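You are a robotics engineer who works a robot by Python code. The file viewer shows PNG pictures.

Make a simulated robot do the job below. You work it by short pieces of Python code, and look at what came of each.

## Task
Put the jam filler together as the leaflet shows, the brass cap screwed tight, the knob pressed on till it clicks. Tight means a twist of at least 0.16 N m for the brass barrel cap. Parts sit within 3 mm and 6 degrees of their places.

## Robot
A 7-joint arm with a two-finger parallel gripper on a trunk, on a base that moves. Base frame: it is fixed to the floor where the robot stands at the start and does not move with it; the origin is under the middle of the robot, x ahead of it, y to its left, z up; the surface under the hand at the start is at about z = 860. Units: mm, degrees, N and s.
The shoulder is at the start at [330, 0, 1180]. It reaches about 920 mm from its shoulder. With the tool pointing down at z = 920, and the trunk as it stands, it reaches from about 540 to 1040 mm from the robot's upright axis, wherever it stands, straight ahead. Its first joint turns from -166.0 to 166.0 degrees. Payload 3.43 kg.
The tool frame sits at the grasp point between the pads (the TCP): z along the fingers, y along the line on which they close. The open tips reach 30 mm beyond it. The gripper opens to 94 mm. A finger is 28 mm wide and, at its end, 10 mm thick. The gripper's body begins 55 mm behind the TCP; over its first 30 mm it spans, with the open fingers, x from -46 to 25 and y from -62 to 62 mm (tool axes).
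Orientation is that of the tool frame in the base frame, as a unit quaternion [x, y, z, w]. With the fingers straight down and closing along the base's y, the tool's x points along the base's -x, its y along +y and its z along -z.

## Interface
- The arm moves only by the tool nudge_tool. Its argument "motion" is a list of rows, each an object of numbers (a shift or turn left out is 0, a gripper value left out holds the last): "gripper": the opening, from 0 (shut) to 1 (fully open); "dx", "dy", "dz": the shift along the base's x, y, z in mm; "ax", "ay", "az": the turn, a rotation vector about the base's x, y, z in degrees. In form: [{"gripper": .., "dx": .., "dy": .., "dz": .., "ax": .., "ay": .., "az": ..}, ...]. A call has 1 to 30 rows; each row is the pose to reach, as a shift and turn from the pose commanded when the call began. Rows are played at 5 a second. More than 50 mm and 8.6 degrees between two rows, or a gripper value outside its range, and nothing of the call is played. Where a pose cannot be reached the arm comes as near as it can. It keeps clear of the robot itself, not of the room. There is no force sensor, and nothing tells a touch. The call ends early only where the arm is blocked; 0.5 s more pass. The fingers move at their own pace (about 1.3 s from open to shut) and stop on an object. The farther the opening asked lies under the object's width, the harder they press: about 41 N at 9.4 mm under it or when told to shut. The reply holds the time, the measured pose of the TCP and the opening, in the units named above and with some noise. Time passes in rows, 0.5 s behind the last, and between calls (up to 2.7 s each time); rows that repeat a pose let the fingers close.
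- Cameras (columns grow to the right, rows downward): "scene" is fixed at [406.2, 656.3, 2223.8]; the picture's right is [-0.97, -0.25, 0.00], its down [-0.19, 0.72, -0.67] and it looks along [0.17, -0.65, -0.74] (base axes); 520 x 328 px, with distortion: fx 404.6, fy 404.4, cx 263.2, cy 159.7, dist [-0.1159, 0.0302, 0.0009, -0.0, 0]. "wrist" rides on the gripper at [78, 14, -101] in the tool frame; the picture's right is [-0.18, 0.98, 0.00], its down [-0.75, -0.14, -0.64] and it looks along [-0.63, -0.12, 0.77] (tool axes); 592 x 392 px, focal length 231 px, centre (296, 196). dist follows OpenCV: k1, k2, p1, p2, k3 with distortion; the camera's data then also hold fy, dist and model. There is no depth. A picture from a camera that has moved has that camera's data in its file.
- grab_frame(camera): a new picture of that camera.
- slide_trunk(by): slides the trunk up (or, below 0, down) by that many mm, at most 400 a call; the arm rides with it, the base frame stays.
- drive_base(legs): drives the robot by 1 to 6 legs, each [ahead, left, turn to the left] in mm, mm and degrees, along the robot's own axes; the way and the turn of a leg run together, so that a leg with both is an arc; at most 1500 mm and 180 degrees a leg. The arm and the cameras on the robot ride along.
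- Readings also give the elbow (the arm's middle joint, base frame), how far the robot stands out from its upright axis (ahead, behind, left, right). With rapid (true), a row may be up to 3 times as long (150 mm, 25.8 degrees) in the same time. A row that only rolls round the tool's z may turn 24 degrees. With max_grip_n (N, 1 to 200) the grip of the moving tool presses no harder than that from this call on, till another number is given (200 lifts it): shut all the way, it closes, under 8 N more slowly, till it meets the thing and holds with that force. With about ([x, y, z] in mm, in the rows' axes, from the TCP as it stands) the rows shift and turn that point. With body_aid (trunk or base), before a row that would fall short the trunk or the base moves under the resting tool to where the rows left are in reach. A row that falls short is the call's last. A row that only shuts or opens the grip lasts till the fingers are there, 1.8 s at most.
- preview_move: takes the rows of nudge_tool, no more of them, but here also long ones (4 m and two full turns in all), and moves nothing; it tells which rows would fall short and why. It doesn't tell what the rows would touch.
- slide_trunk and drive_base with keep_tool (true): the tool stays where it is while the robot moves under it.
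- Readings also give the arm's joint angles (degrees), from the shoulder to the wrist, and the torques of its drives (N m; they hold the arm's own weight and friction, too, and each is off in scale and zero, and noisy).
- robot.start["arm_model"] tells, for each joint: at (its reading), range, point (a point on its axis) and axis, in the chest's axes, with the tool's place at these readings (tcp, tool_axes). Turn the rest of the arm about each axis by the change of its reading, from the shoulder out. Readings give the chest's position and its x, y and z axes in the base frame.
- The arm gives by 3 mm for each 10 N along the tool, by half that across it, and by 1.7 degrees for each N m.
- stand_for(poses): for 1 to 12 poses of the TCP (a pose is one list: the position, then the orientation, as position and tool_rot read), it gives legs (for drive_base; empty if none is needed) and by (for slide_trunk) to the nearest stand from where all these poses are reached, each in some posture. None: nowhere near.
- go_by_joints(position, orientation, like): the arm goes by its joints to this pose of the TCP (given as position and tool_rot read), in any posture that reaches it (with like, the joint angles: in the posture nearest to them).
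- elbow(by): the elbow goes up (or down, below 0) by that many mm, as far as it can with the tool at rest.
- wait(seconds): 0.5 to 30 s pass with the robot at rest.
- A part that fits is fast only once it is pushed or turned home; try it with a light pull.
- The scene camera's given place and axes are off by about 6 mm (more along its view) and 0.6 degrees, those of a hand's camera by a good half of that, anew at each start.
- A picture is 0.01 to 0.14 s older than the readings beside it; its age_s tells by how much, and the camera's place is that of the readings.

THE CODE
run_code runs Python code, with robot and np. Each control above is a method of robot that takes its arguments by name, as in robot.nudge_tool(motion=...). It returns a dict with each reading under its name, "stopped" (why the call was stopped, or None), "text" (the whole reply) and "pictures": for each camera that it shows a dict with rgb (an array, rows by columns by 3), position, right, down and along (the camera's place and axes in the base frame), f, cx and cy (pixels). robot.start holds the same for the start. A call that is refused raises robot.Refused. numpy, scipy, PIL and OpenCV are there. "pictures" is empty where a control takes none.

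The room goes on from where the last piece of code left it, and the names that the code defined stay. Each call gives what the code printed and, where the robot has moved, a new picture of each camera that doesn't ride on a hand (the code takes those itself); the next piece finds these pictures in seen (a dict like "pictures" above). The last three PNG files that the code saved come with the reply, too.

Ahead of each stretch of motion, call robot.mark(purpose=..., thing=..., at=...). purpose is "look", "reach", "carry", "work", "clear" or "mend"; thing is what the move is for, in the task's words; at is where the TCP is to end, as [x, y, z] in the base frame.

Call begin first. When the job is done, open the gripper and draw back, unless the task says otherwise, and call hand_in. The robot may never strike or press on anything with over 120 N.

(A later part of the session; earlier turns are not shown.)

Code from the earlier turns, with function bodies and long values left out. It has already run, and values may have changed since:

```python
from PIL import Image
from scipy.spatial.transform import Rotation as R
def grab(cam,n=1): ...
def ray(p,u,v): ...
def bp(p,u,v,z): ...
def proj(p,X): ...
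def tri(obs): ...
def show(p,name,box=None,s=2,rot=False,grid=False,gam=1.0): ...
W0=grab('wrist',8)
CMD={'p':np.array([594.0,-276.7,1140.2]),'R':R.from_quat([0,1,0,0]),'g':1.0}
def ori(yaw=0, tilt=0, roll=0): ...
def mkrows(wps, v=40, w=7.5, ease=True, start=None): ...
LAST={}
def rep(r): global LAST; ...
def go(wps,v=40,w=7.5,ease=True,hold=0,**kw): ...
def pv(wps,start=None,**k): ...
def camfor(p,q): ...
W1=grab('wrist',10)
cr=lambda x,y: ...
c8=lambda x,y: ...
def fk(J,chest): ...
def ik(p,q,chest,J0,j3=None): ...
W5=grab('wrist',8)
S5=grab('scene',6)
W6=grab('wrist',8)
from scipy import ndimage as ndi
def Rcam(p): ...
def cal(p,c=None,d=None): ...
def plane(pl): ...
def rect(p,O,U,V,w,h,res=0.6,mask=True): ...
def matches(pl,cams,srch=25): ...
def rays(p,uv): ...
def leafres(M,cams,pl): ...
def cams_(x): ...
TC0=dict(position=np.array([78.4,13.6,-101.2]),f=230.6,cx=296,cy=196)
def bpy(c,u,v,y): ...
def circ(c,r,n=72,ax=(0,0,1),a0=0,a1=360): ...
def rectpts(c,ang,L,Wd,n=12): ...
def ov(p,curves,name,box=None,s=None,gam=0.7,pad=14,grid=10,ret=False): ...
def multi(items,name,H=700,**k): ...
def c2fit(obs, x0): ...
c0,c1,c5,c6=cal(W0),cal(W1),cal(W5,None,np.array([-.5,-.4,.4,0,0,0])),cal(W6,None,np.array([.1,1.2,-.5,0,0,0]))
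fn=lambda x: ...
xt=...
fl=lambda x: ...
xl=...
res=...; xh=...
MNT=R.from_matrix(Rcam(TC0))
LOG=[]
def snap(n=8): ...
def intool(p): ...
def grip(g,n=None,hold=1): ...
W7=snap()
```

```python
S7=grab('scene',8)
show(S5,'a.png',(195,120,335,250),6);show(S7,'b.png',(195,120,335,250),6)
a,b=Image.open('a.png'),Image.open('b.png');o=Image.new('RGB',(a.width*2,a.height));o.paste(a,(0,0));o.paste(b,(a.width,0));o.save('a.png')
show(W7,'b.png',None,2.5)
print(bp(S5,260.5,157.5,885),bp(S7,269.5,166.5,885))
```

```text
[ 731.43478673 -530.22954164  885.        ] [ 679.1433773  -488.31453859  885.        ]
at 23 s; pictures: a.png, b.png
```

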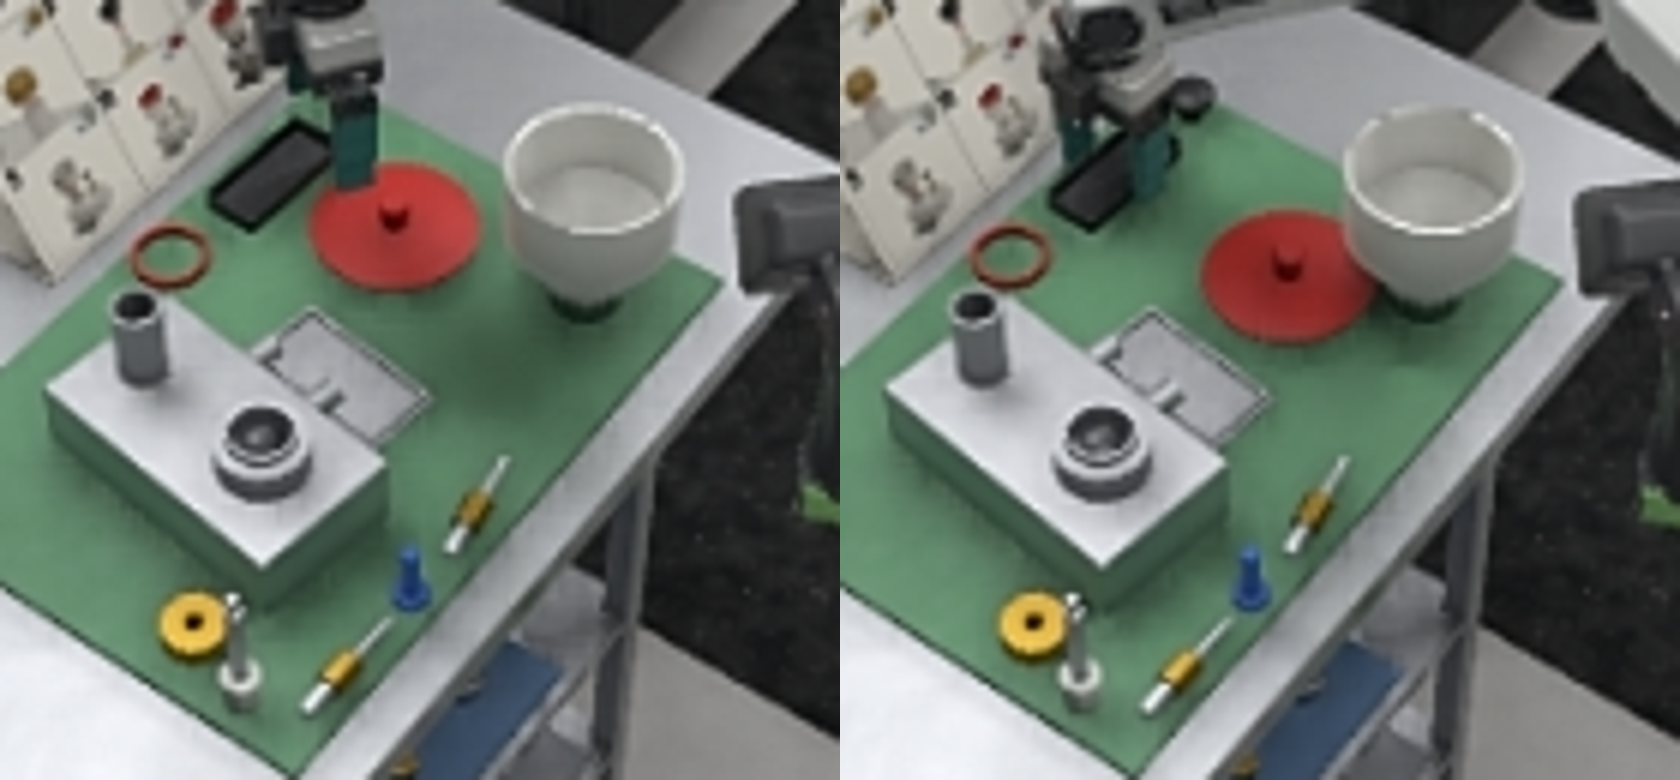

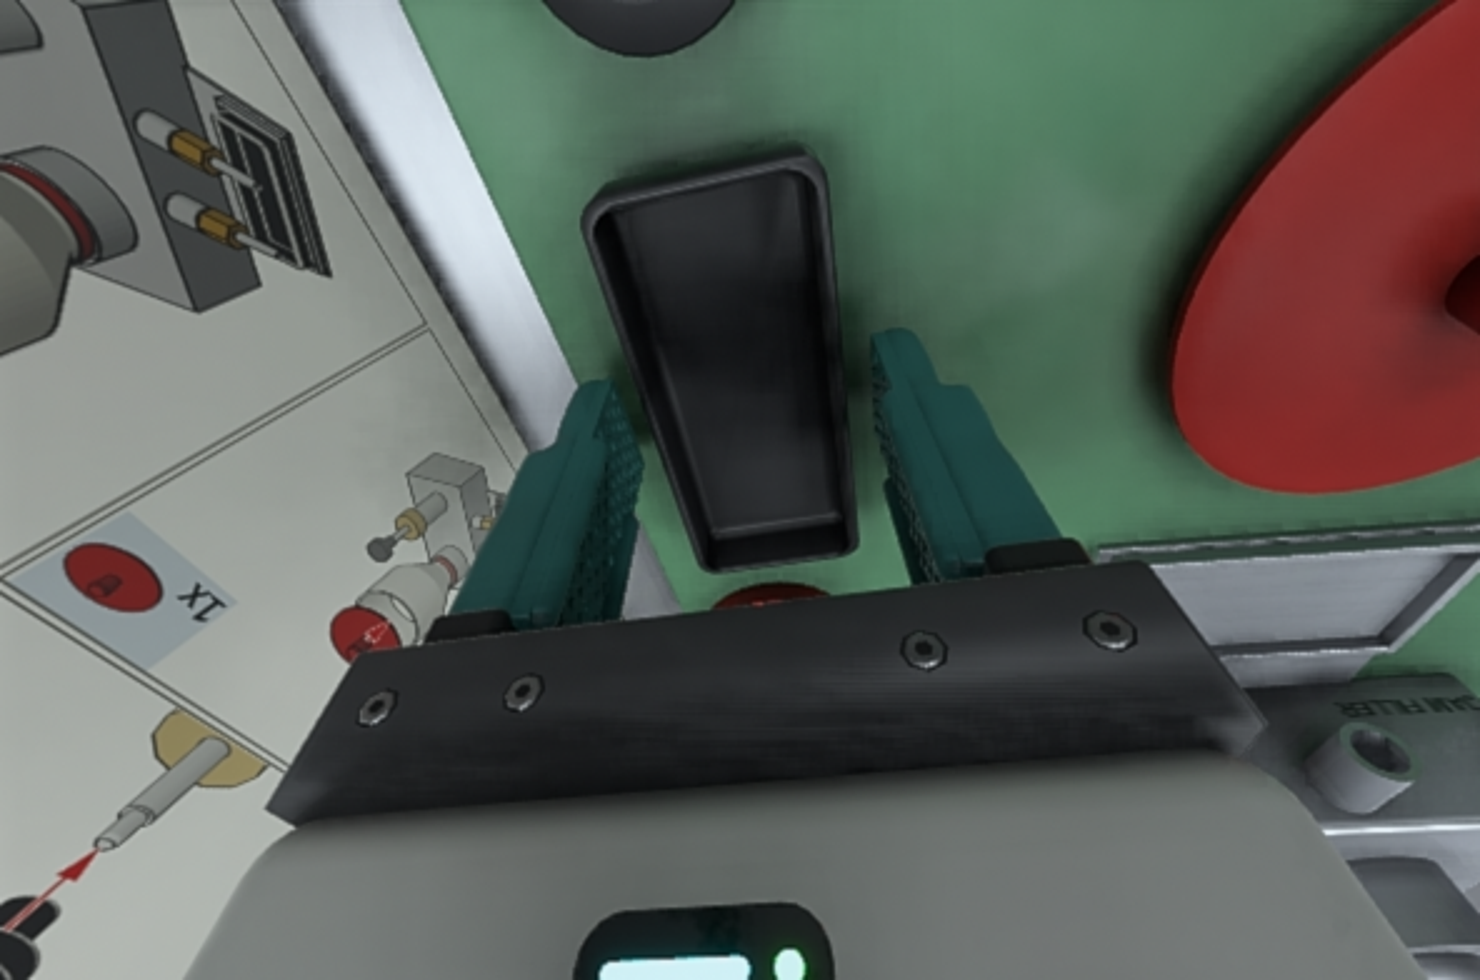

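```python
c7=cal(W7)
k=lambda x,y:(150+x/4-.5,y/4-.5)
xt2,res=c2fit([(c7,[k(345,400),k(420,620),k(505,870),k(728,330),k(750,600),k(771,820),k(570,912),k(730,890)],fn),(c6,[(254.3,70),(265,112),(280.5,167),(321.5,56),(327,110),(332.7,158),(270,49),(300,42.5),(295,177.3),(323,172.7)],fn),
              (c5,[(160,95),(170,81),(165,114.3),(190,134.5),(210,150.5),(237,163),(249,152)],fn)],xt)
print(xt2.round(1),res.round(1))
grip(0.0,15)
W8=snap();show(W8,'a.png',(200,30,420,250),5,gam=0.6,grid=10)
```

```text
[ 853.7 -584.6  887.3   66.1  110.5   50. ] [ 0.   0.2  0.5 -0.1 -0.4  0.2  0.3  0.1 -0.4  0.3 -0.1  0.  -0.   0.7
  0.1 -0.2 -0.1 -0.3  0.1 -0.  -0.6 -0.3 -0.1  0.  -0.1]
t 24.6 pos [854.7, -586.6, 910.9] err [ 1.1 -2.1  0.4] rot err [ 0.32 -0.07 -0.18] gap 49.2 stopped None
  J [57.2, 87.4, -97.7, 79.7, 89.1, -81.9, -43.0] T [0.41, 16.98, 5.9, -0.38, -1.31, 0.12, 0.2] elbow [513.4, -616.2, 1161.9] chest [281.7, -327.2, 1184.5]
pic-cmd [ 0.27 -0.64 -0.13] [ 0.16  0.08 -0.17] read-cmd [ 1.1 -2.1  0.4] [ 0.32 -0.07 -0.18]
at 25 s; pictures: scene, a.png
```

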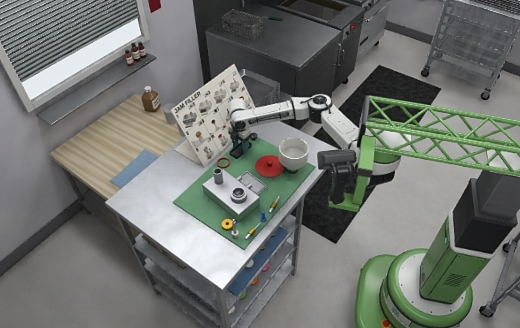

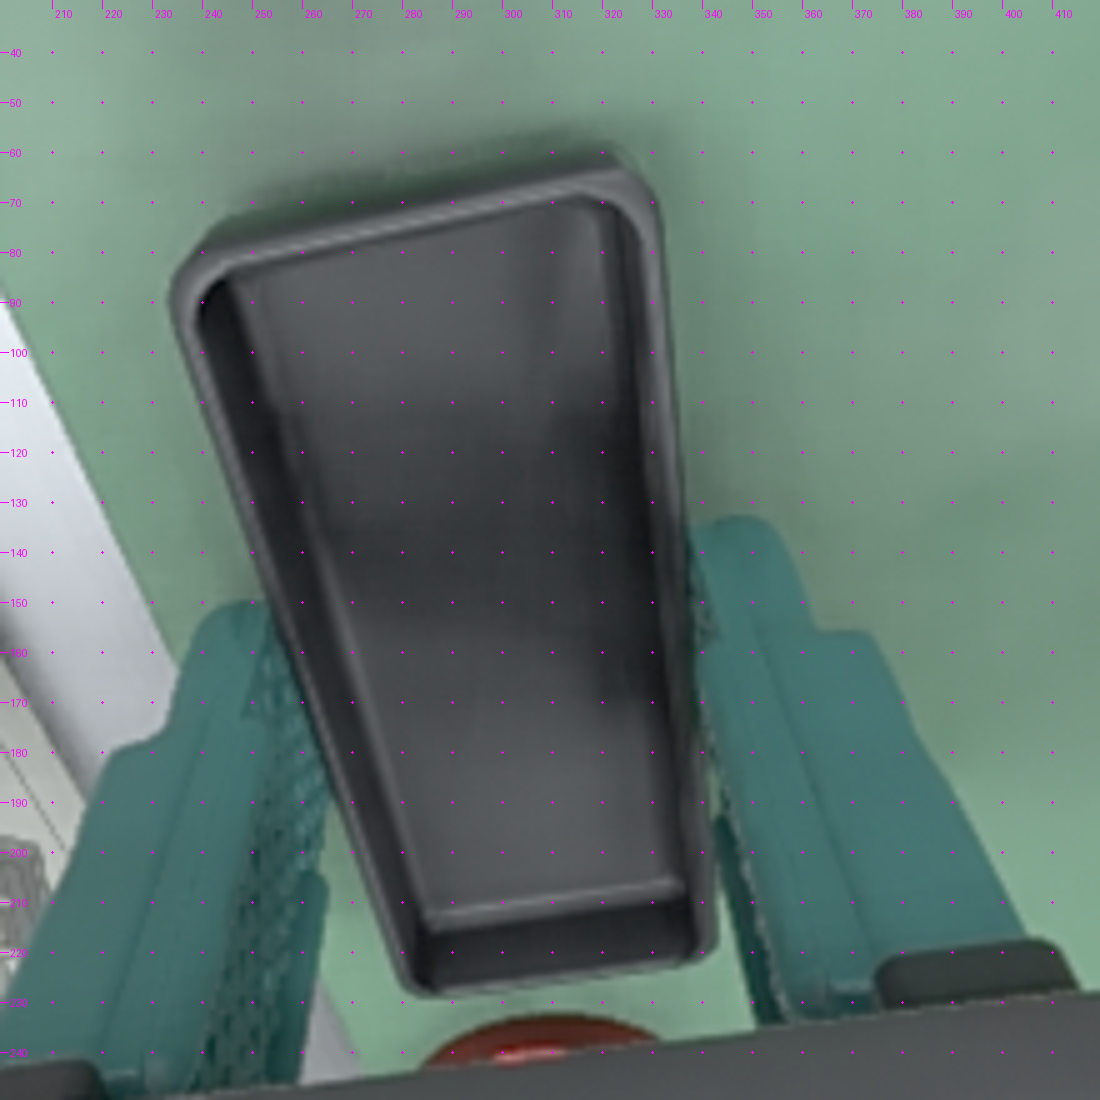

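```python
robot.mark(purpose="carry",thing="drip tray",at=[750.5,-408.3,913])
go([((850,-580,950),ori(64),None),((800,-505,975),ori(12),None),((755,-418,965),ori(-28),None),((750.5,-408.3,945),ori(-29),None)],w=8)
W9=snap();show(W9,'a.png',None,2.5);show(W9,'b.png',(200,10,420,250),5,gam=0.7,grid=10)
```

```text
t 27.9 pos [752.0, -408.6, 945.7] err [ 1.5 -0.3  0.7] rot err [ 0.47 -0.    0.15] gap 49.2 stopped None
  J [61.2, 93.6, -97.7, 119.6, 89.6, -81.2, 87.4] T [0.9, 13.31, 6.79, -0.18, -1.17, 0.19, 0.11] elbow [492.4, -632.9, 1200.8] chest [282.2, -326.9, 1180.0]
pic-cmd [ 0.25 -1.82 -0.48] [ 0.4   0.08 -0.11] read-cmd [ 1.5 -0.3  0.7] [ 0.47 -0.    0.15]
at 28 s; pictures: scene, a.png, b.png
```

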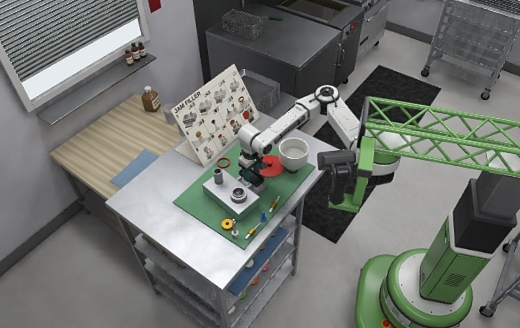

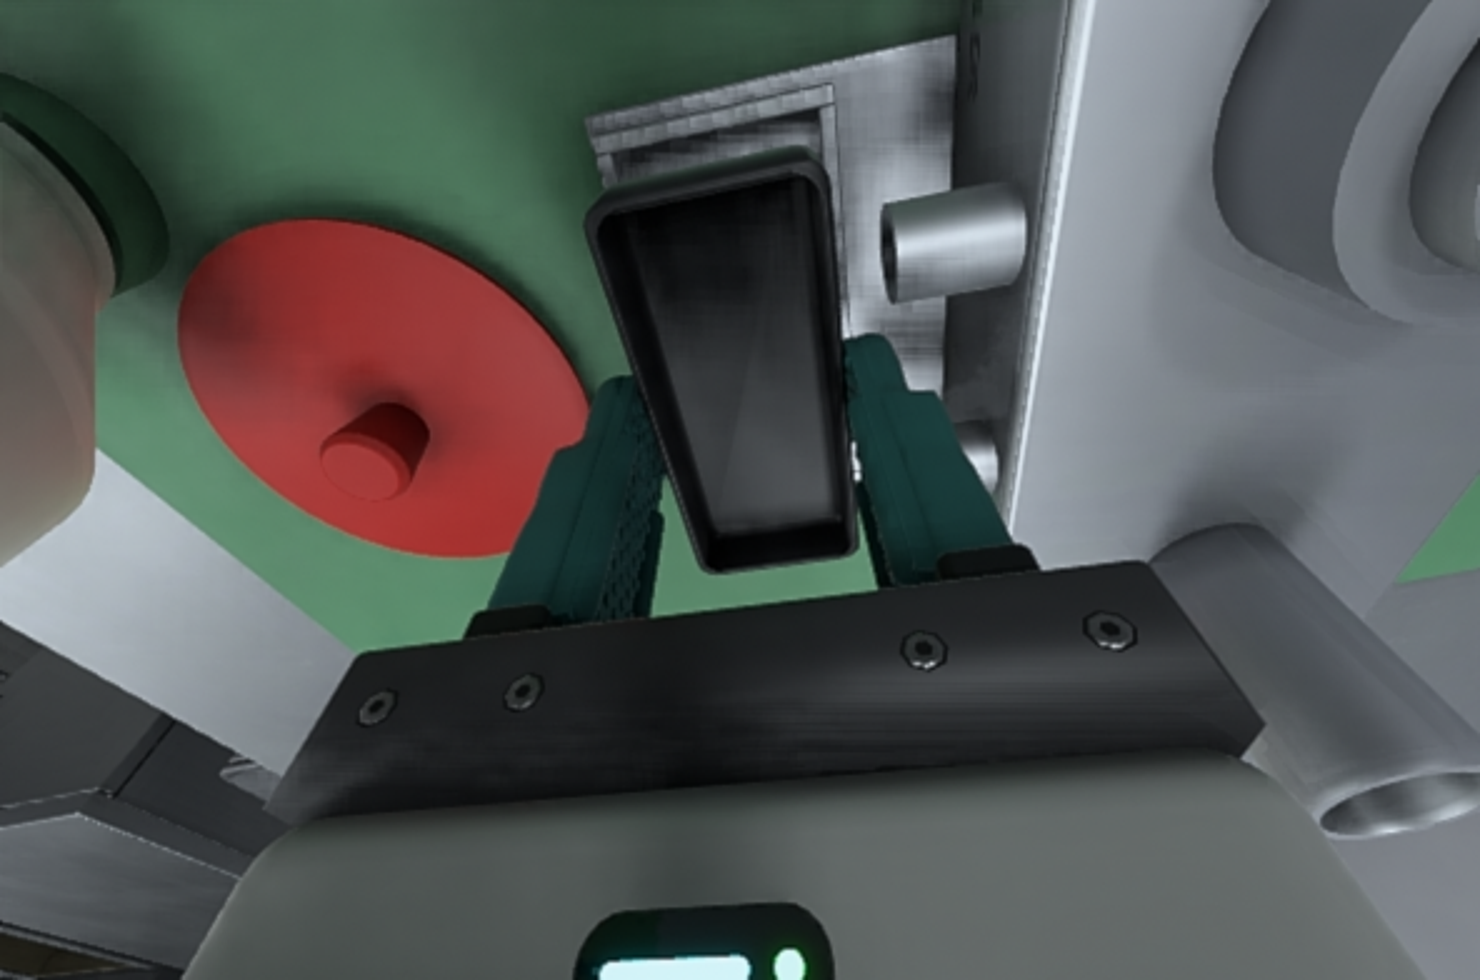

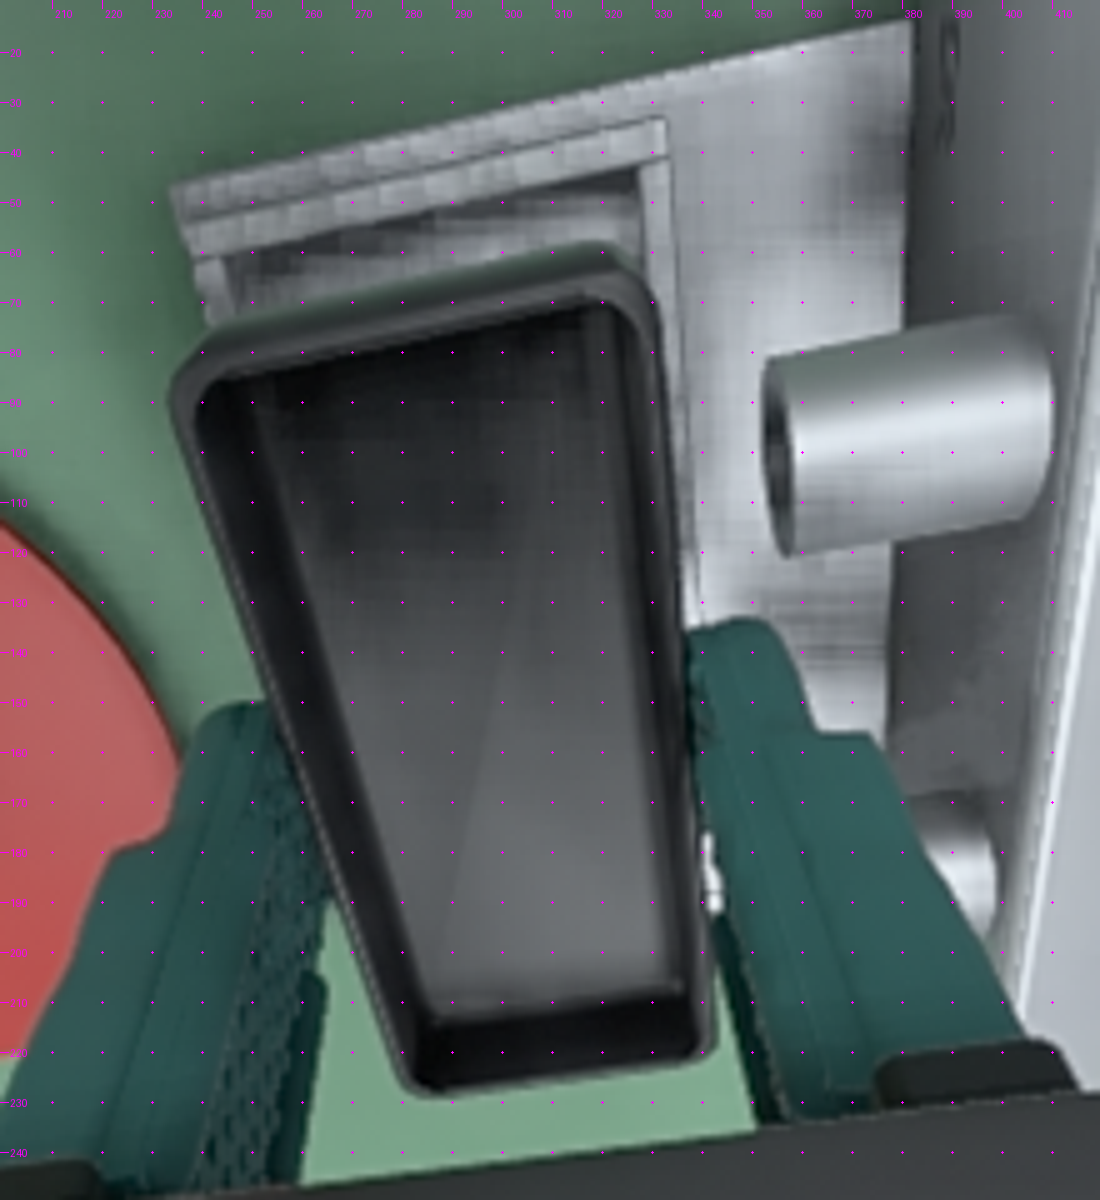

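```python
c9=cal(W9);ct=intool(W9)
tp=[(235.8,100),(254.5,151),(278.5,219),(332,85),(336.7,135),(342.4,208),(292,228.3),(332,222.8),(260,76.2),(305,66.5)]
xt3,res=c2fit([(ct,tp[:8],lambda x:rectpts(x[:3],x[3],110.3,50,2))],[0,0,23,0]);print('tray in tool',xt3.round(2),res.round(1))
A,B=bp(c9,244.3,59.7,882),bp(c9,327.2,42.6,882);print(A,B,np.linalg.norm(A-B),np.degrees(np.arctan2(*(B-A)[1::-1])))
print('plate',bp(c9,233,46.7,876),bp(c9,382,13.2,876))
print('corner tri',tri([(c9,244.3,59.7),(c5,423.8,51.5),(c6,532.8,172.5)]),tri([(c9,327.2,42.6),(c5,439,95.5),(c6,508.5,209)]))
print('plate tri',tri([(c9,233,46.7),(c5,427.5,39.5),(c0,234.3,144),(c6,538.5,163.7)]),tri([(c9,382,13.2),(c5,450,112.5),(c0,284.6,158.7),(c6,499,225.3)]))
a,b=bp(c9,382,13.2,876),bp(c9,377,155,876);print('face dir',np.degrees(np.arctan2(*(b-a)[1::-1])))
a,b=bp(c9,332.7,40,882),bp(c9,339.3,133,882);print('rim dir',np.degrees(np.arctan2(*(b-a)[1::-1])))
xh,res=c2fit([(c5,[(424.5,54),(431,73),(438.3,93),(435,97.7),(400,118.8),(370,136.8),(352,147.7),(347,145.3),(329.5,118.7),(338,110.8),(380,82),(410,61)],fn),
              (c6,[(530,176.5),(511,205.5),(500,209.7),(460,212.8)],fn),(c9,[(245,63),(246.8,71),(250,58.4),(290,50.2),(322,43.6),(327.4,47),(328.2,62)],fn)],xh)
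print(xh.round(1),res.round(1))
print('tray now',W9['t']+W9['q'].apply(xt3[:3]),'bottom',W9['t']+W9['q'].apply(xt3[:3]+[0,0,14]))
xl,res=c2fit([(c9,[(71,132),(125,87.5),(232,158),(185,222.5),(100,188),(180,102)],fl)],[697,-515,881,65]);print(xl,res)
```

```text
tray in tool [-2.25  0.09 24.57 -0.55] [-0.5  0.2  0.3 -0.1 -0.2  0.9 -0.1  0.1]
[ 689.71735759 -402.03147187  882.        ] [ 715.30521533 -357.31344606  882.        ] 51.52126061891501 60.2216137785092
plate [ 680.38442761 -403.64151163  876.        ] [ 724.76820953 -324.51020106  876.        ]
corner tri (array([ 689.18467295, -402.91286219,  881.29056884]), [array([-1.4,  0.1]), array([ 0.9, -0.2]), array([-1.5,  0.3])]) (array([ 714.33800881, -357.90821046,  881.82311837]), [array([-1.8, -0.8]), array([ 0.3, -0.5]), array([-1.3,  1. ])])
plate tri (array([ 679.66620239, -404.72298748,  875.36407168]), [array([-1.8,  0.1]), array([ 0.3, -0.3]), array([0.5, 0.1]), array([-0.8,  0.2])]) (array([ 723.72699752, -325.77114344,  876.26065644]), [array([-2.7,  0. ]), array([1.2, 0.3]), array([0. , 0.1]), array([-1.2,  0.1])])
face dir -28.860327967051653
rim dir -29.14685528792568
[ 750.9 -407.5  881.2  -29.5  111.6   51.9] [-0.7 -0.4  0.4 -0.2 -0.   0.1  0.2 -0.1  0.1 -0.   0.1  0.6  1.2  1.5
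 -0.8 -0.4 -0.4  0.   0.2 -0.1 -0.3  0.4 -0. ]
tray now [ 753.37074141 -410.18202781  920.52517205] bottom [ 753.3613211  -410.07562692  906.52557955]
[ 699.5152813  -529.81450351  867.47030071   69.41357062] [-0.42371725  0.09088692 -0.84161381  0.23102775  0.32852413  0.58966551]
at 28 s; pictures: none, as the robot has not moved
```

```python
go([((748.8,-405.4,932),ori(-29.5),None),((748.8,-405.4,923.5),None,None)],v=12)
W10=snap();c10=cal(W10)
tb=lambda W:[W['t']+W['q'].apply(rectpts(xt3[:3]+[0,0,14],xt3[3],110,50))]
ov(c10,tb(W10)+[rectpts([751.3,-407,882],-29.2,112,52)],'a.png',box=(215,25,365,140),s=9)
```

```text
t 29.0 pos [750.1, -406.6, 923.9] err [ 1.3 -1.2  0.4] rot err [ 0.5   0.1  -0.05] gap 49.2 stopped None
  J [60.8, 91.6, -99.9, 119.5, 86.7, -80.3, 88.5] T [0.9, 14.2, 6.75, 0.73, -1.2, 0.04, 0.17] elbow [497.6, -630.7, 1185.9] chest [282.3, -326.8, 1180.0]
pic-cmd [-0.92 -2.34 -0.64] [ 0.28  0.23 -0.09] read-cmd [ 1.3 -1.2  0.4] [ 0.5   0.1  -0.05]
at 29 s; pictures: scene, a.png
```

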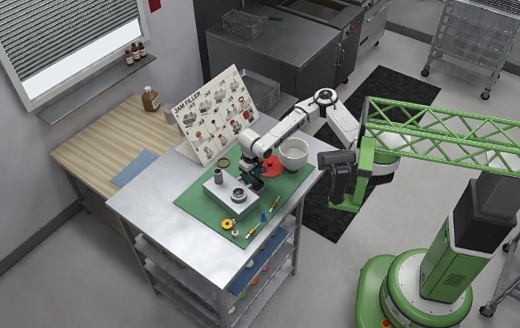

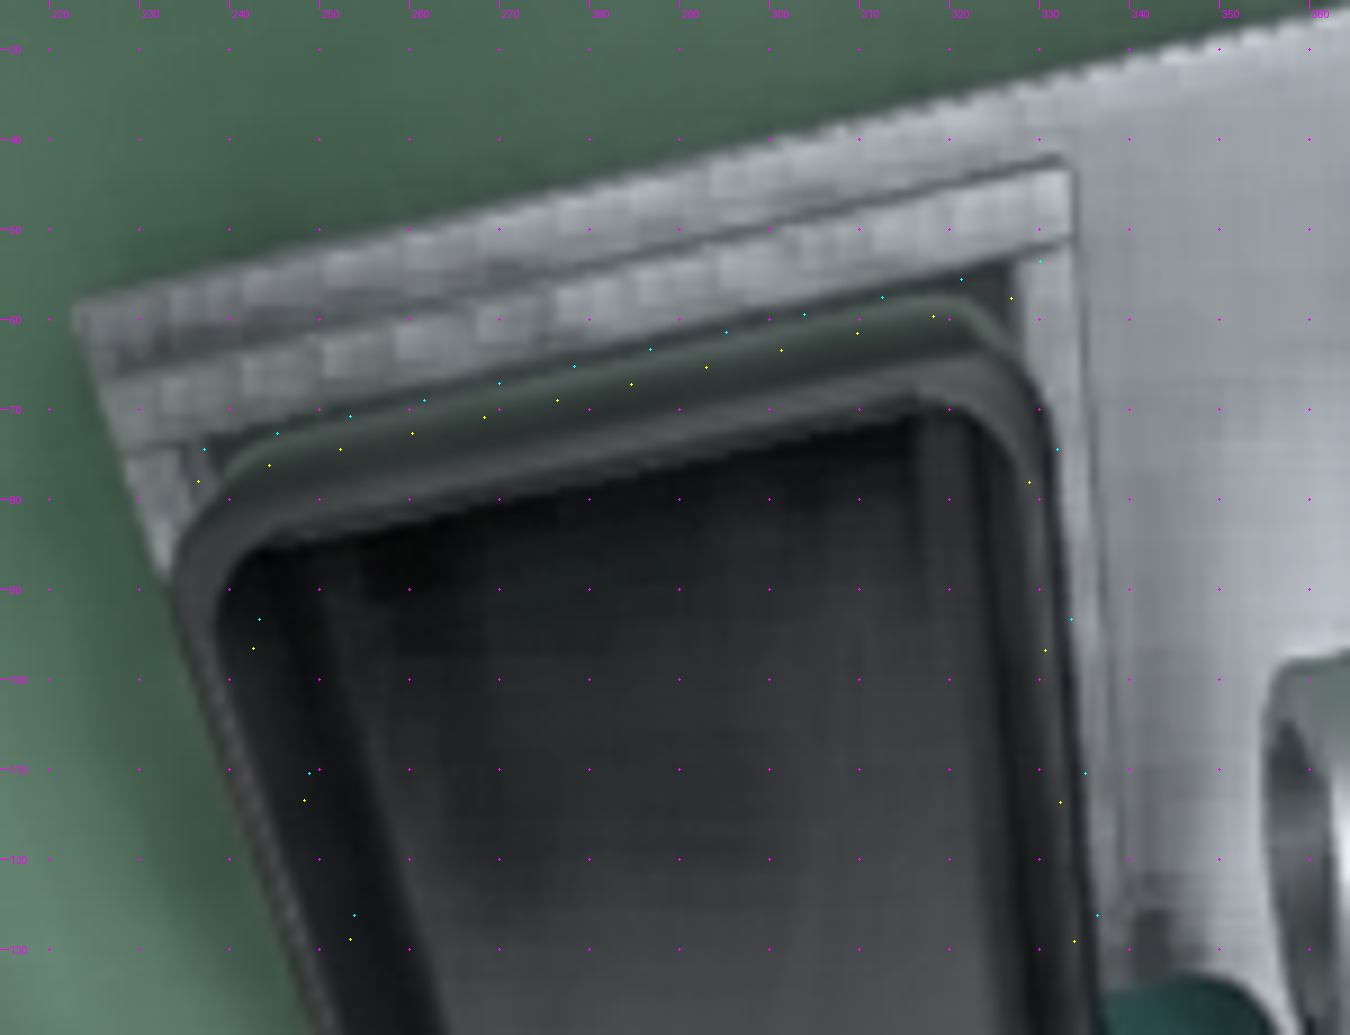

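```python
go([((748.8,-405.4,913.7),None,None)],v=5,ease=False)
W11=snap();c11=cal(W11)
ov(c11,tb(W11),'a.png',box=(200,25,390,245),s=5)
```

```text
t 29.6 pos [750.3, -407.2, 917.6] err [ 1.5 -1.8  3.9] rot err [ 0.42  0.24 -0.16] gap 49.5 stopped None
  J [60.7, 90.9, -100.5, 119.2, 86.1, -80.1, 88.3] T [0.29, 11.91, 4.6, -0.31, -0.88, 0.32, 0.14] elbow [494.4, -632.4, 1181.0] chest [282.0, -326.8, 1180.2]
pic-cmd [ 2.   -2.27  2.92] [0.5  0.18 0.08] read-cmd [ 1.5 -1.8  3.9] [ 0.42  0.24 -0.16]
at 30 s; pictures: scene, a.png
```

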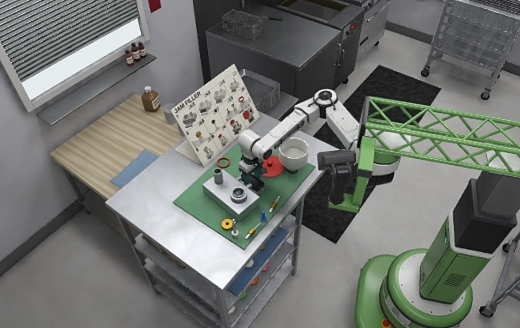

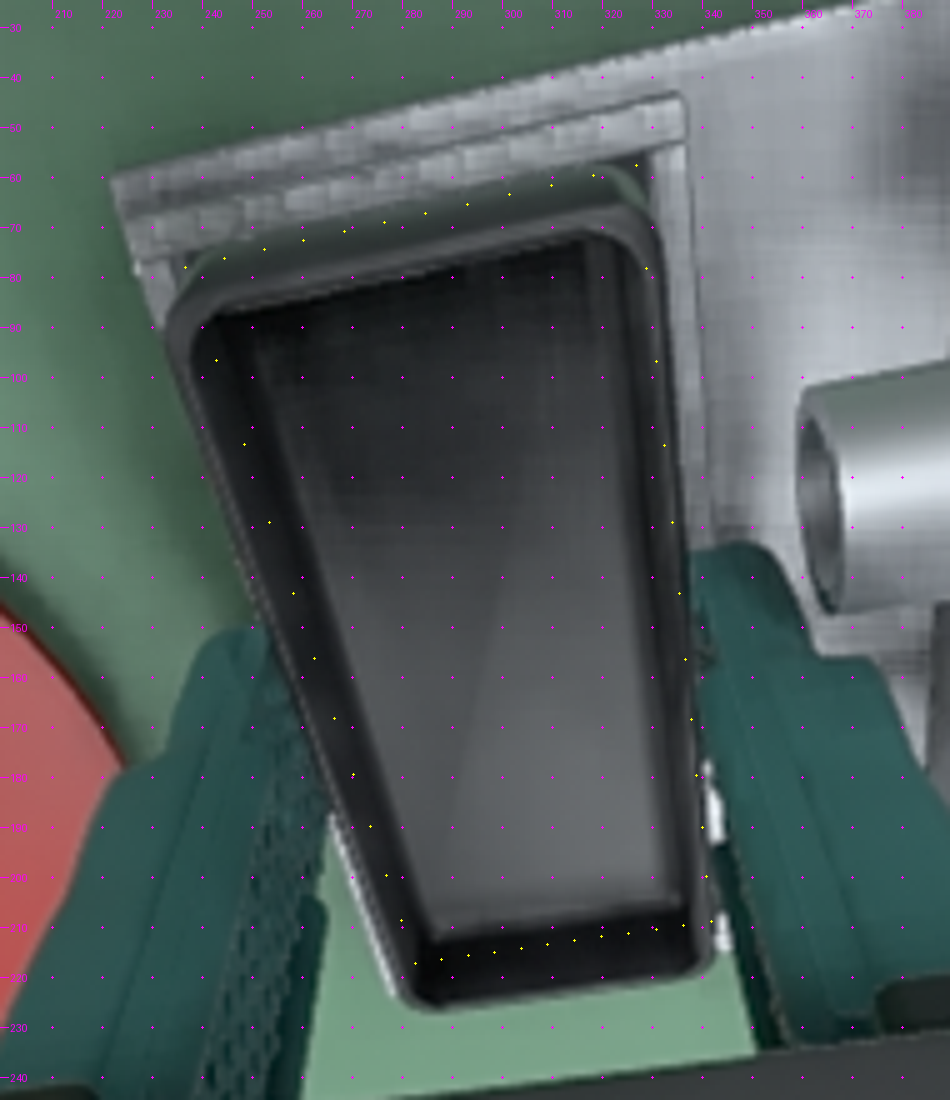

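```python
def edgepts(p,curve,rng=3,sign=0,chan=None,thr=3,step=1):
    # strongest gradient along the normal of the projected curve
    uv=proj(p,curve);d=np.gradient(uv,axis=0);d/=np.maximum(np.linalg.norm(d,axis=1),1e-9)[:,None];n=np.c_[-d[:,1],d[:,0]]
    im=p['rgb'] if chan is None else (p['rgb']@np.array(chan,float))[...,None]
    t=np.arange(-rng-1,rng+1.01,0.25);out=[]
    for a,b in zip(uv[::step],n[::step]):
        if not(2<a[0]<589 and 2<a[1]<389): continue
        q=a+t[:,None]*b;pr=np.stack([ndi.map_coordinates(im[...,k],[q[:,1],q[:,0]],order=1,mode='nearest') for k in range(im.shape[2])],1)
        g=ndi.gaussian_filter1d(pr,2,axis=0,order=1)*4;g=np.linalg.norm(g,axis=1) if sign==0 else sign*g.sum(1)
        k=4+np.argmax(g[4:-4])
        if g[k]<thr or k in(4,len(t)-5): continue
        dk=0.5*(g[k-1]-g[k+1])/(g[k-1]-2*g[k]+g[k+1]);out.append(a+(t[k]+dk*0.25)*b)
    return np.array(out).reshape(-1,2)
show(W10,'a.png',(220,40,345,110),12,grid=10,gam=0.6);show(W11,'b.png',(220,40,345,110),12,grid=10,gam=0.6)
a,b=Image.open('a.png'),Image.open('b.png');o=Image.new('RGB',(a.width,a.height*2));o.paste(a,(0,0));o.paste(b,(0,a.height));o.save('a.png')
show(W10,'b.png',(255,170,355,240),7,grid=10,gam=0.6);show(W11,'c.png',(255,170,355,240),7,grid=10,gam=0.6)
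a,b=Image.open('b.png'),Image.open('c.png');o=Image.new('RGB',(a.width*2,a.height));o.paste(a,(0,0));o.paste(b,(a.width,0));o.save('b.png')
import os;os.remove('c.png')
```

```text
at 30 s; pictures: a.png, b.png
```

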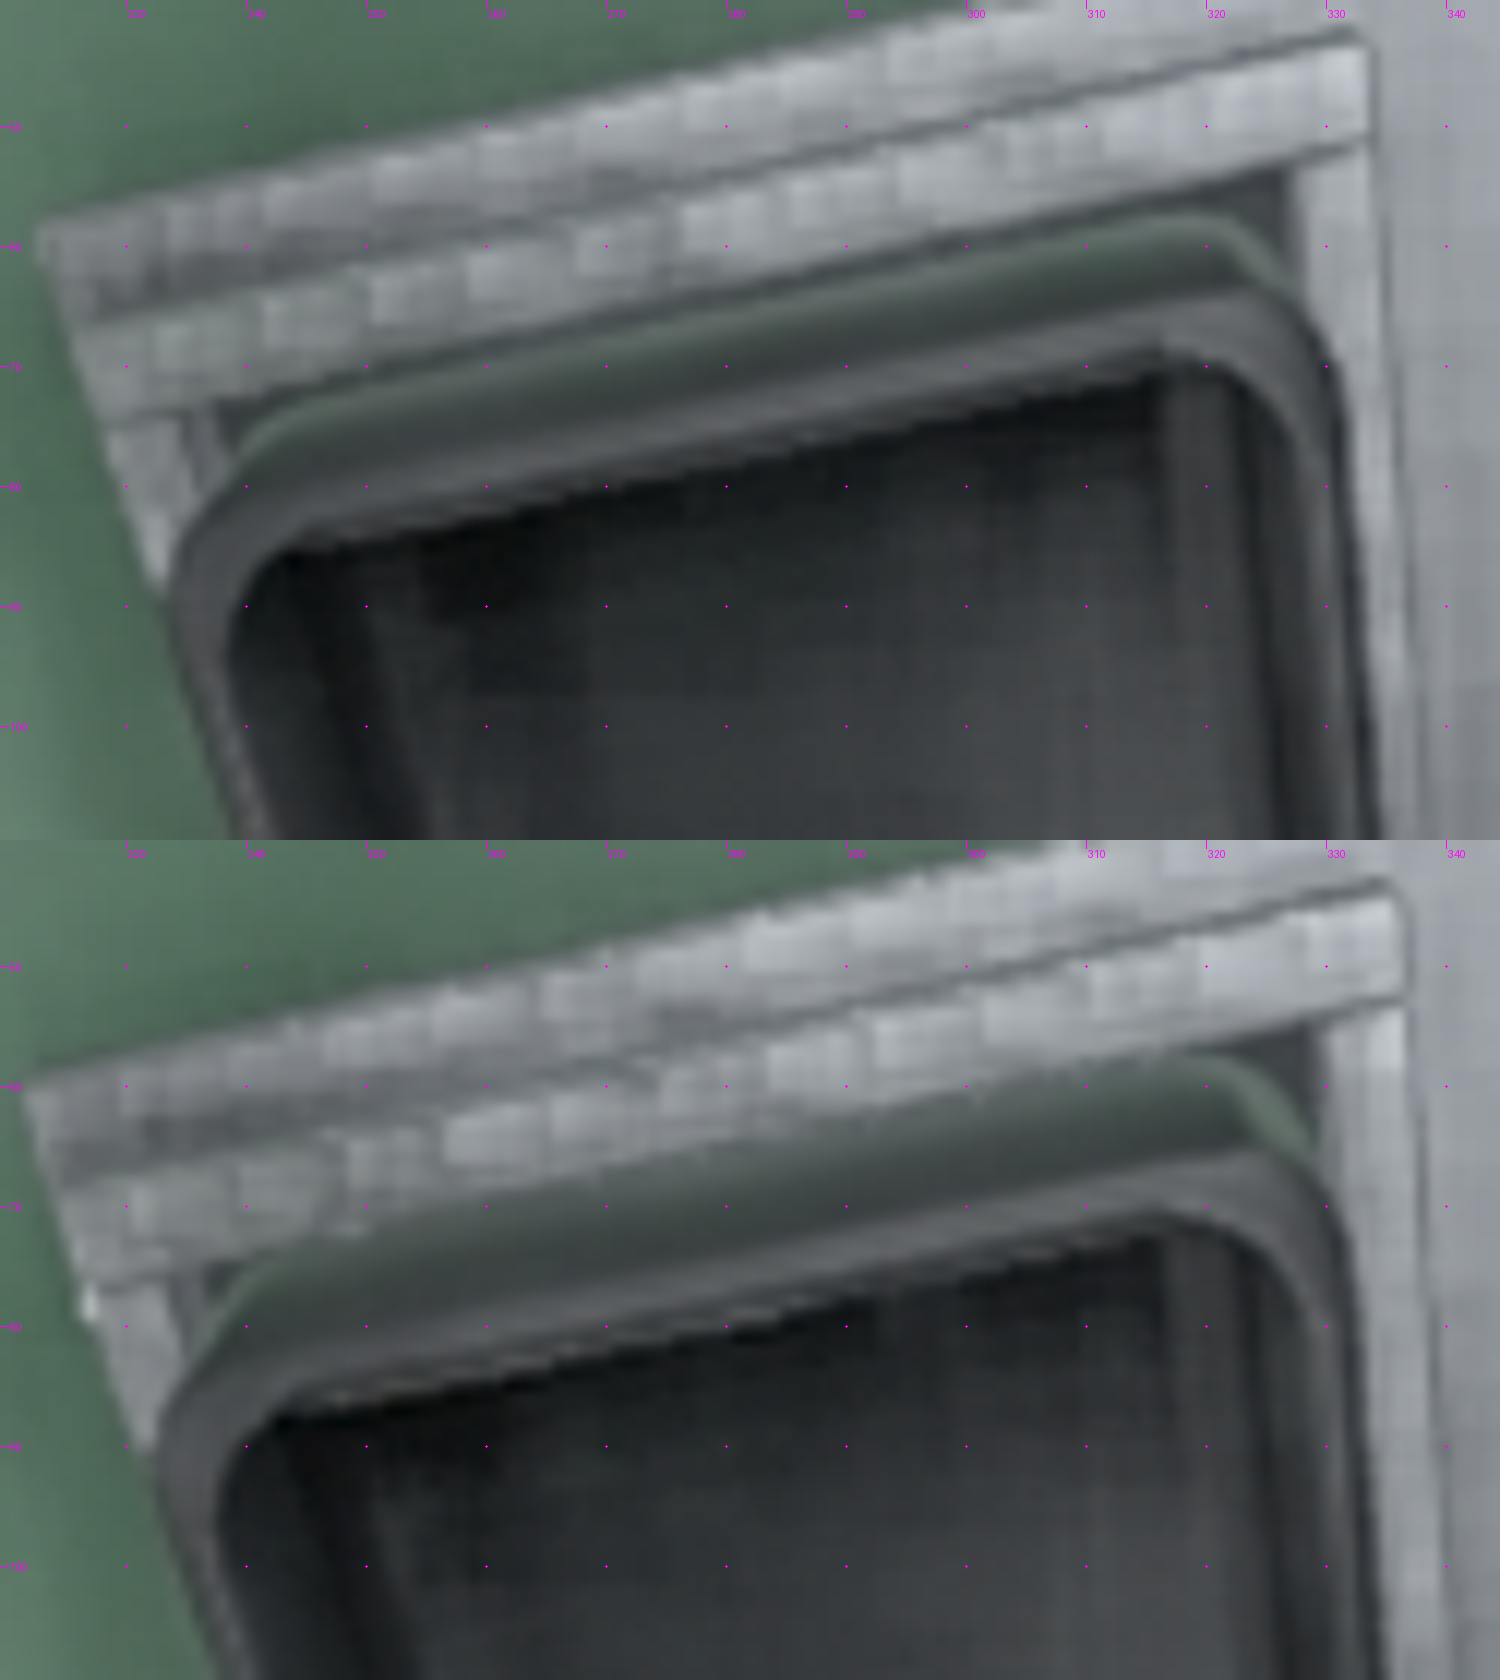

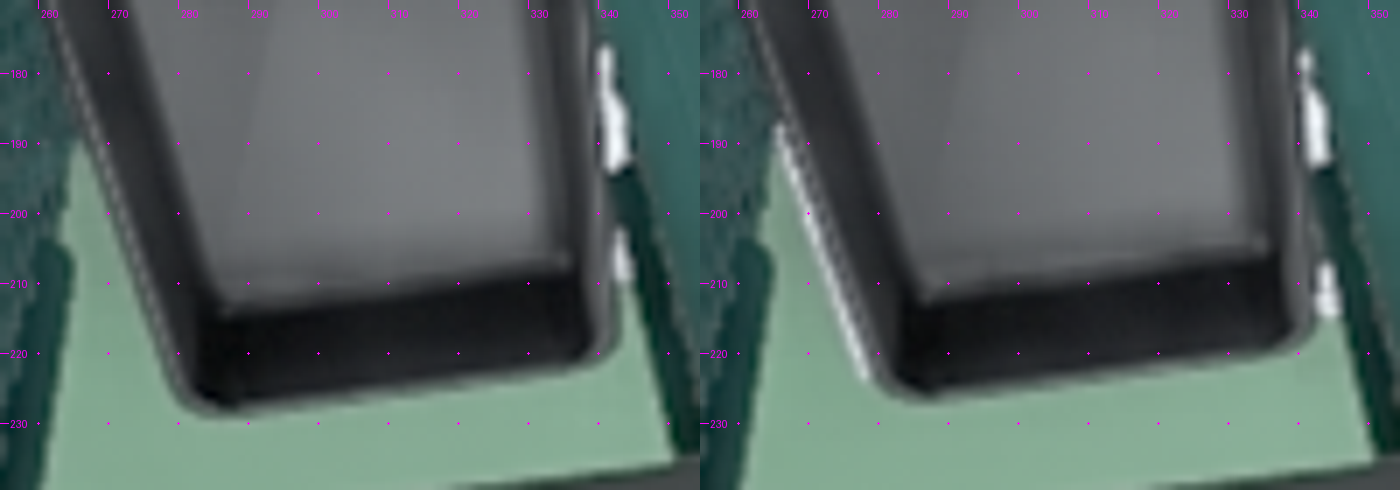

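```python
robot.mark(purpose="mend",thing="drip tray",at=[750,-406,914])
e1=np.array([0.873,-0.487,0]);p0=np.array([748.8,-405.4,0])+1.4*e1
go([((748.8,-405.4,918),None,None),(p0+[0,0,918],None,None),(p0+[0,0,913.7],None,None)],v=2.5,ease=False)
W12=snap();c12=cal(W12)
ov(c12,tb(W12),'a.png',box=(200,25,390,245),s=5,gam=0.6)
```

```text
t 30.6 pos [750.5, -407.1, 917.6] err [ 0.5 -1.   3.9] rot err [ 0.39  0.13 -0.05] gap 49.2 stopped None
  J [60.6, 91.0, -101.2, 119.1, 85.7, -79.5, 88.3] T [-0.02, 11.63, 4.22, -0.58, -1.06, 0.31, 0.15] elbow [493.8, -632.5, 1184.7] chest [281.3, -327.9, 1185.3]
pic-cmd [ 0.99 -1.48  2.93] [0.45 0.12 0.07] read-cmd [ 0.48 -1.02  3.9 ] [ 0.39  0.13 -0.05]
at 31 s; pictures: scene, a.png
```

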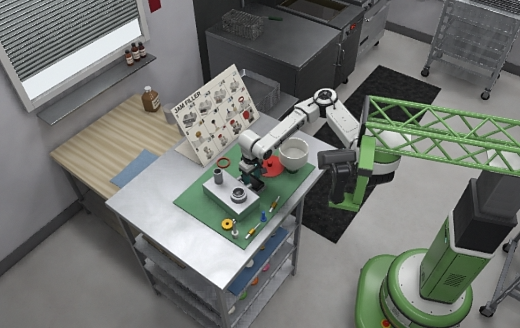

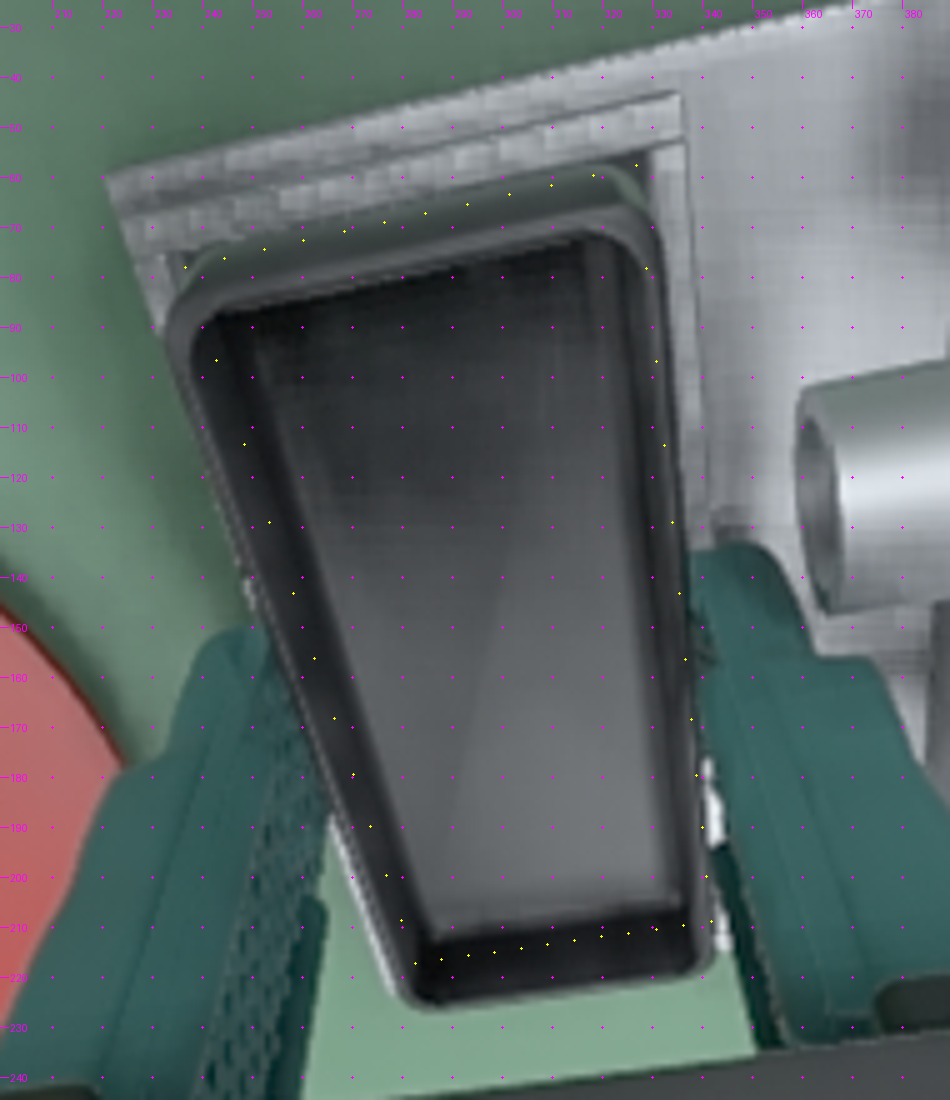

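```python
def seg(a,b,n=20): return np.linspace(np.array(a,float),np.array(b,float),n)
def pxedge(p,a,b,rng=2,n=15,**k):
    A,B=bp(p,*a,p['position'][2]+100*np.sign(p['along'][2])),bp(p,*b,p['position'][2]+100*np.sign(p['along'][2]))
    return edgepts(p,seg(A,B,n),rng,**k)
def trayloc(x,dz=0,L=110,Wd=50):
    q=R.from_euler('zyx',x[3:6],degrees=True);return q.apply(rectpts([0,0,dz],0,L,Wd,2))+x[:3]
for nm,W,pts in [('W10',W10,[((236,101),(248,134)),((264,181),(277,216)),((332,85),(336,130)),((292,228.3),(332,222.8))]),('W12',W12,[((235,101),(247,134)),((332,85),(336,130)),((292,226),(332,220.5))])]:
    ct=intool(W);E=[pxedge(ct,a,b,1.5) for a,b in pts]
    top=pxedge(ct,(250,79) if nm=='W10' else (250,81),(315,65) if nm=='W10' else (315,66.7),1.5,thr=1)
    bot=pxedge(ct,(250,71.5),(312,58.5),1.5,thr=1)
    x,res=c2fit([(ct,np.concatenate(E+[top]),lambda x:trayloc(np.r_[x[:5],0]))],[-1,0,24,0,0])
    print(nm,x.round(2),np.abs(res).mean().round(2),len(res),len(top))
    for h in (12,14,16): print(h,c2fit([(ct,bot,lambda y:trayloc(np.r_[x,0]+[y[0],0,0,0,0,0],h))],[0])[0])
for nm,W,pp in [('W10',W10,[(234.5,74.2),(327.3,53.4)]),('W12',W12,[(232.3,75.3),(329.3,54.3)])]:
    ct=intool(W);print(nm,[bp(ct,*u,W['t'][2]-882).round(2) for u in pp],W['t'])
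    print([bp(ct,*u,z).round(2) for z in (W['t'][2]-881,) for u in pp])
show(W12,'a.png',(255,170,355,240),12,grid=10,gam=0.6)
```

```text
W10 [-1.280e+00 -6.000e-02  2.249e+01  2.000e-02  5.500e-01] 0.21 71 15
12 [1.07933519]
14 [0.73596813]
16 [0.39260107]
W12 [-1.44  0.08 22.56 -0.18  3.05] 0.2 58 15
12 [1.55566653]
14 [1.13193963]
16 [0.70821272]
W10 [array([ 54.09, -26.66,  41.38]), array([54.44, 25.23, 41.38])] [ 748.98855871 -407.1687599   923.38097458]
[array([ 53.93, -26.94,  42.38]), array([54.28, 25.32, 42.38])]
W12 [array([ 54.8 , -26.26,  35.11]), array([54.84, 25.65, 35.11])] [ 750.75427879 -407.33008224  917.11273297]
[array([ 54.64, -26.55,  36.11]), array([54.68, 25.74, 36.11])]
at 31 s; pictures: a.png
```

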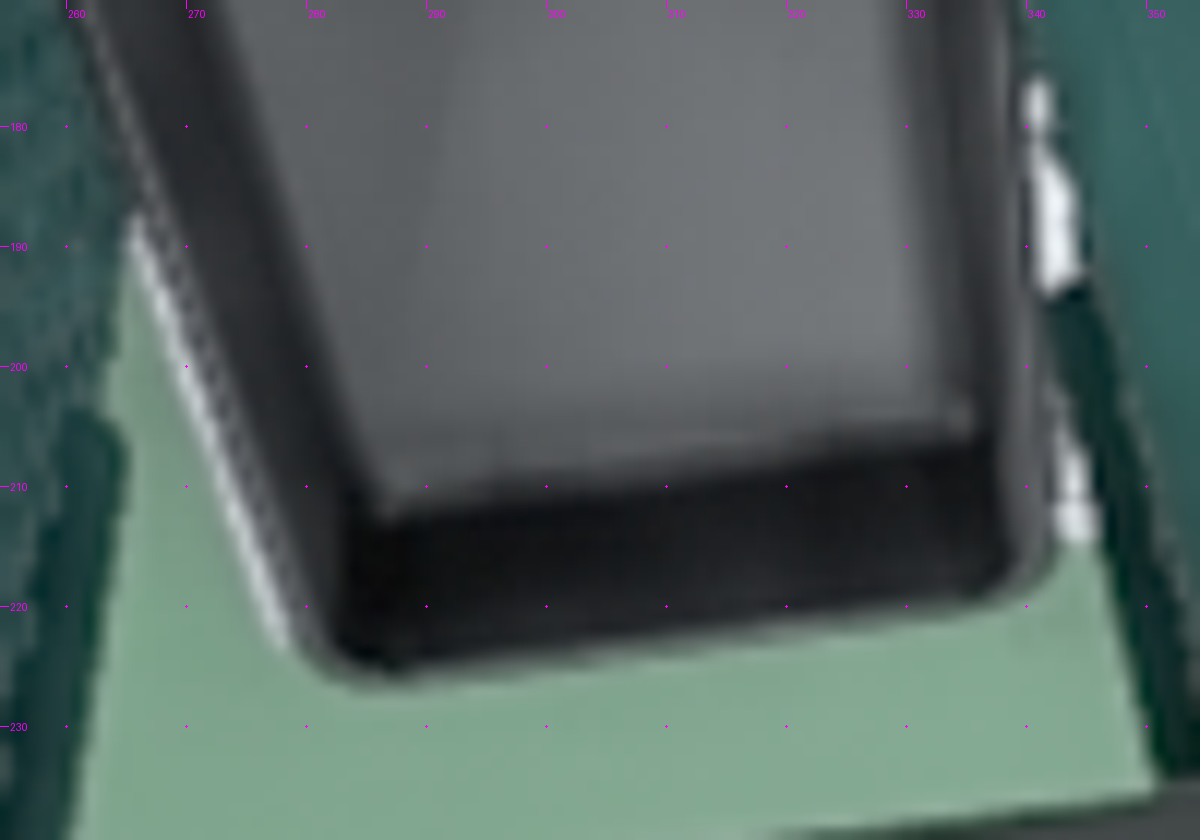

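```python
print(bp(intool(W12),278,224,35.1),bp(intool(W12),345,215,41),bp(intool(W12),335.7,43.3,35.1),bp(intool(W12),220.5,59.5,41))
p0=np.array([748.8,-405.4,0])+2.2*e1
go([((750.0,-406.1,920.5),None,None),(p0+[0,0,920.5],None,None)],v=5,ease=False)
W13=snap();ct=intool(W13)
show(W13,'a.png',(215,35,345,110),11,grid=10,gam=0.6)
```

```text
[-61.42980575 -29.16772725  35.1       ] [-67.1254109   28.11131029  41.        ] [58.93772005 29.20753317 35.1       ] [ 62.32720796 -31.42944333  41.        ]
t 31.3 pos [751.6, -407.4, 919.6] err [ 0.9 -0.9 -0.9] rot err [ 0.39  0.13 -0.05] gap 49.2 stopped None
  J [60.6, 91.2, -100.8, 118.9, 86.0, -79.7, 88.1] T [1.02, 13.96, 6.75, 0.72, -1.18, 0.03, 0.18] elbow [496.0, -631.8, 1185.5] chest [281.6, -327.9, 1185.0]
pic-cmd [ 0.37 -1.38  0.  ] [ 0.45  0.15 -0.  ] read-cmd [ 0.88 -0.93 -0.9 ] [ 0.39  0.13 -0.05]
at 31 s; pictures: scene, a.png
```

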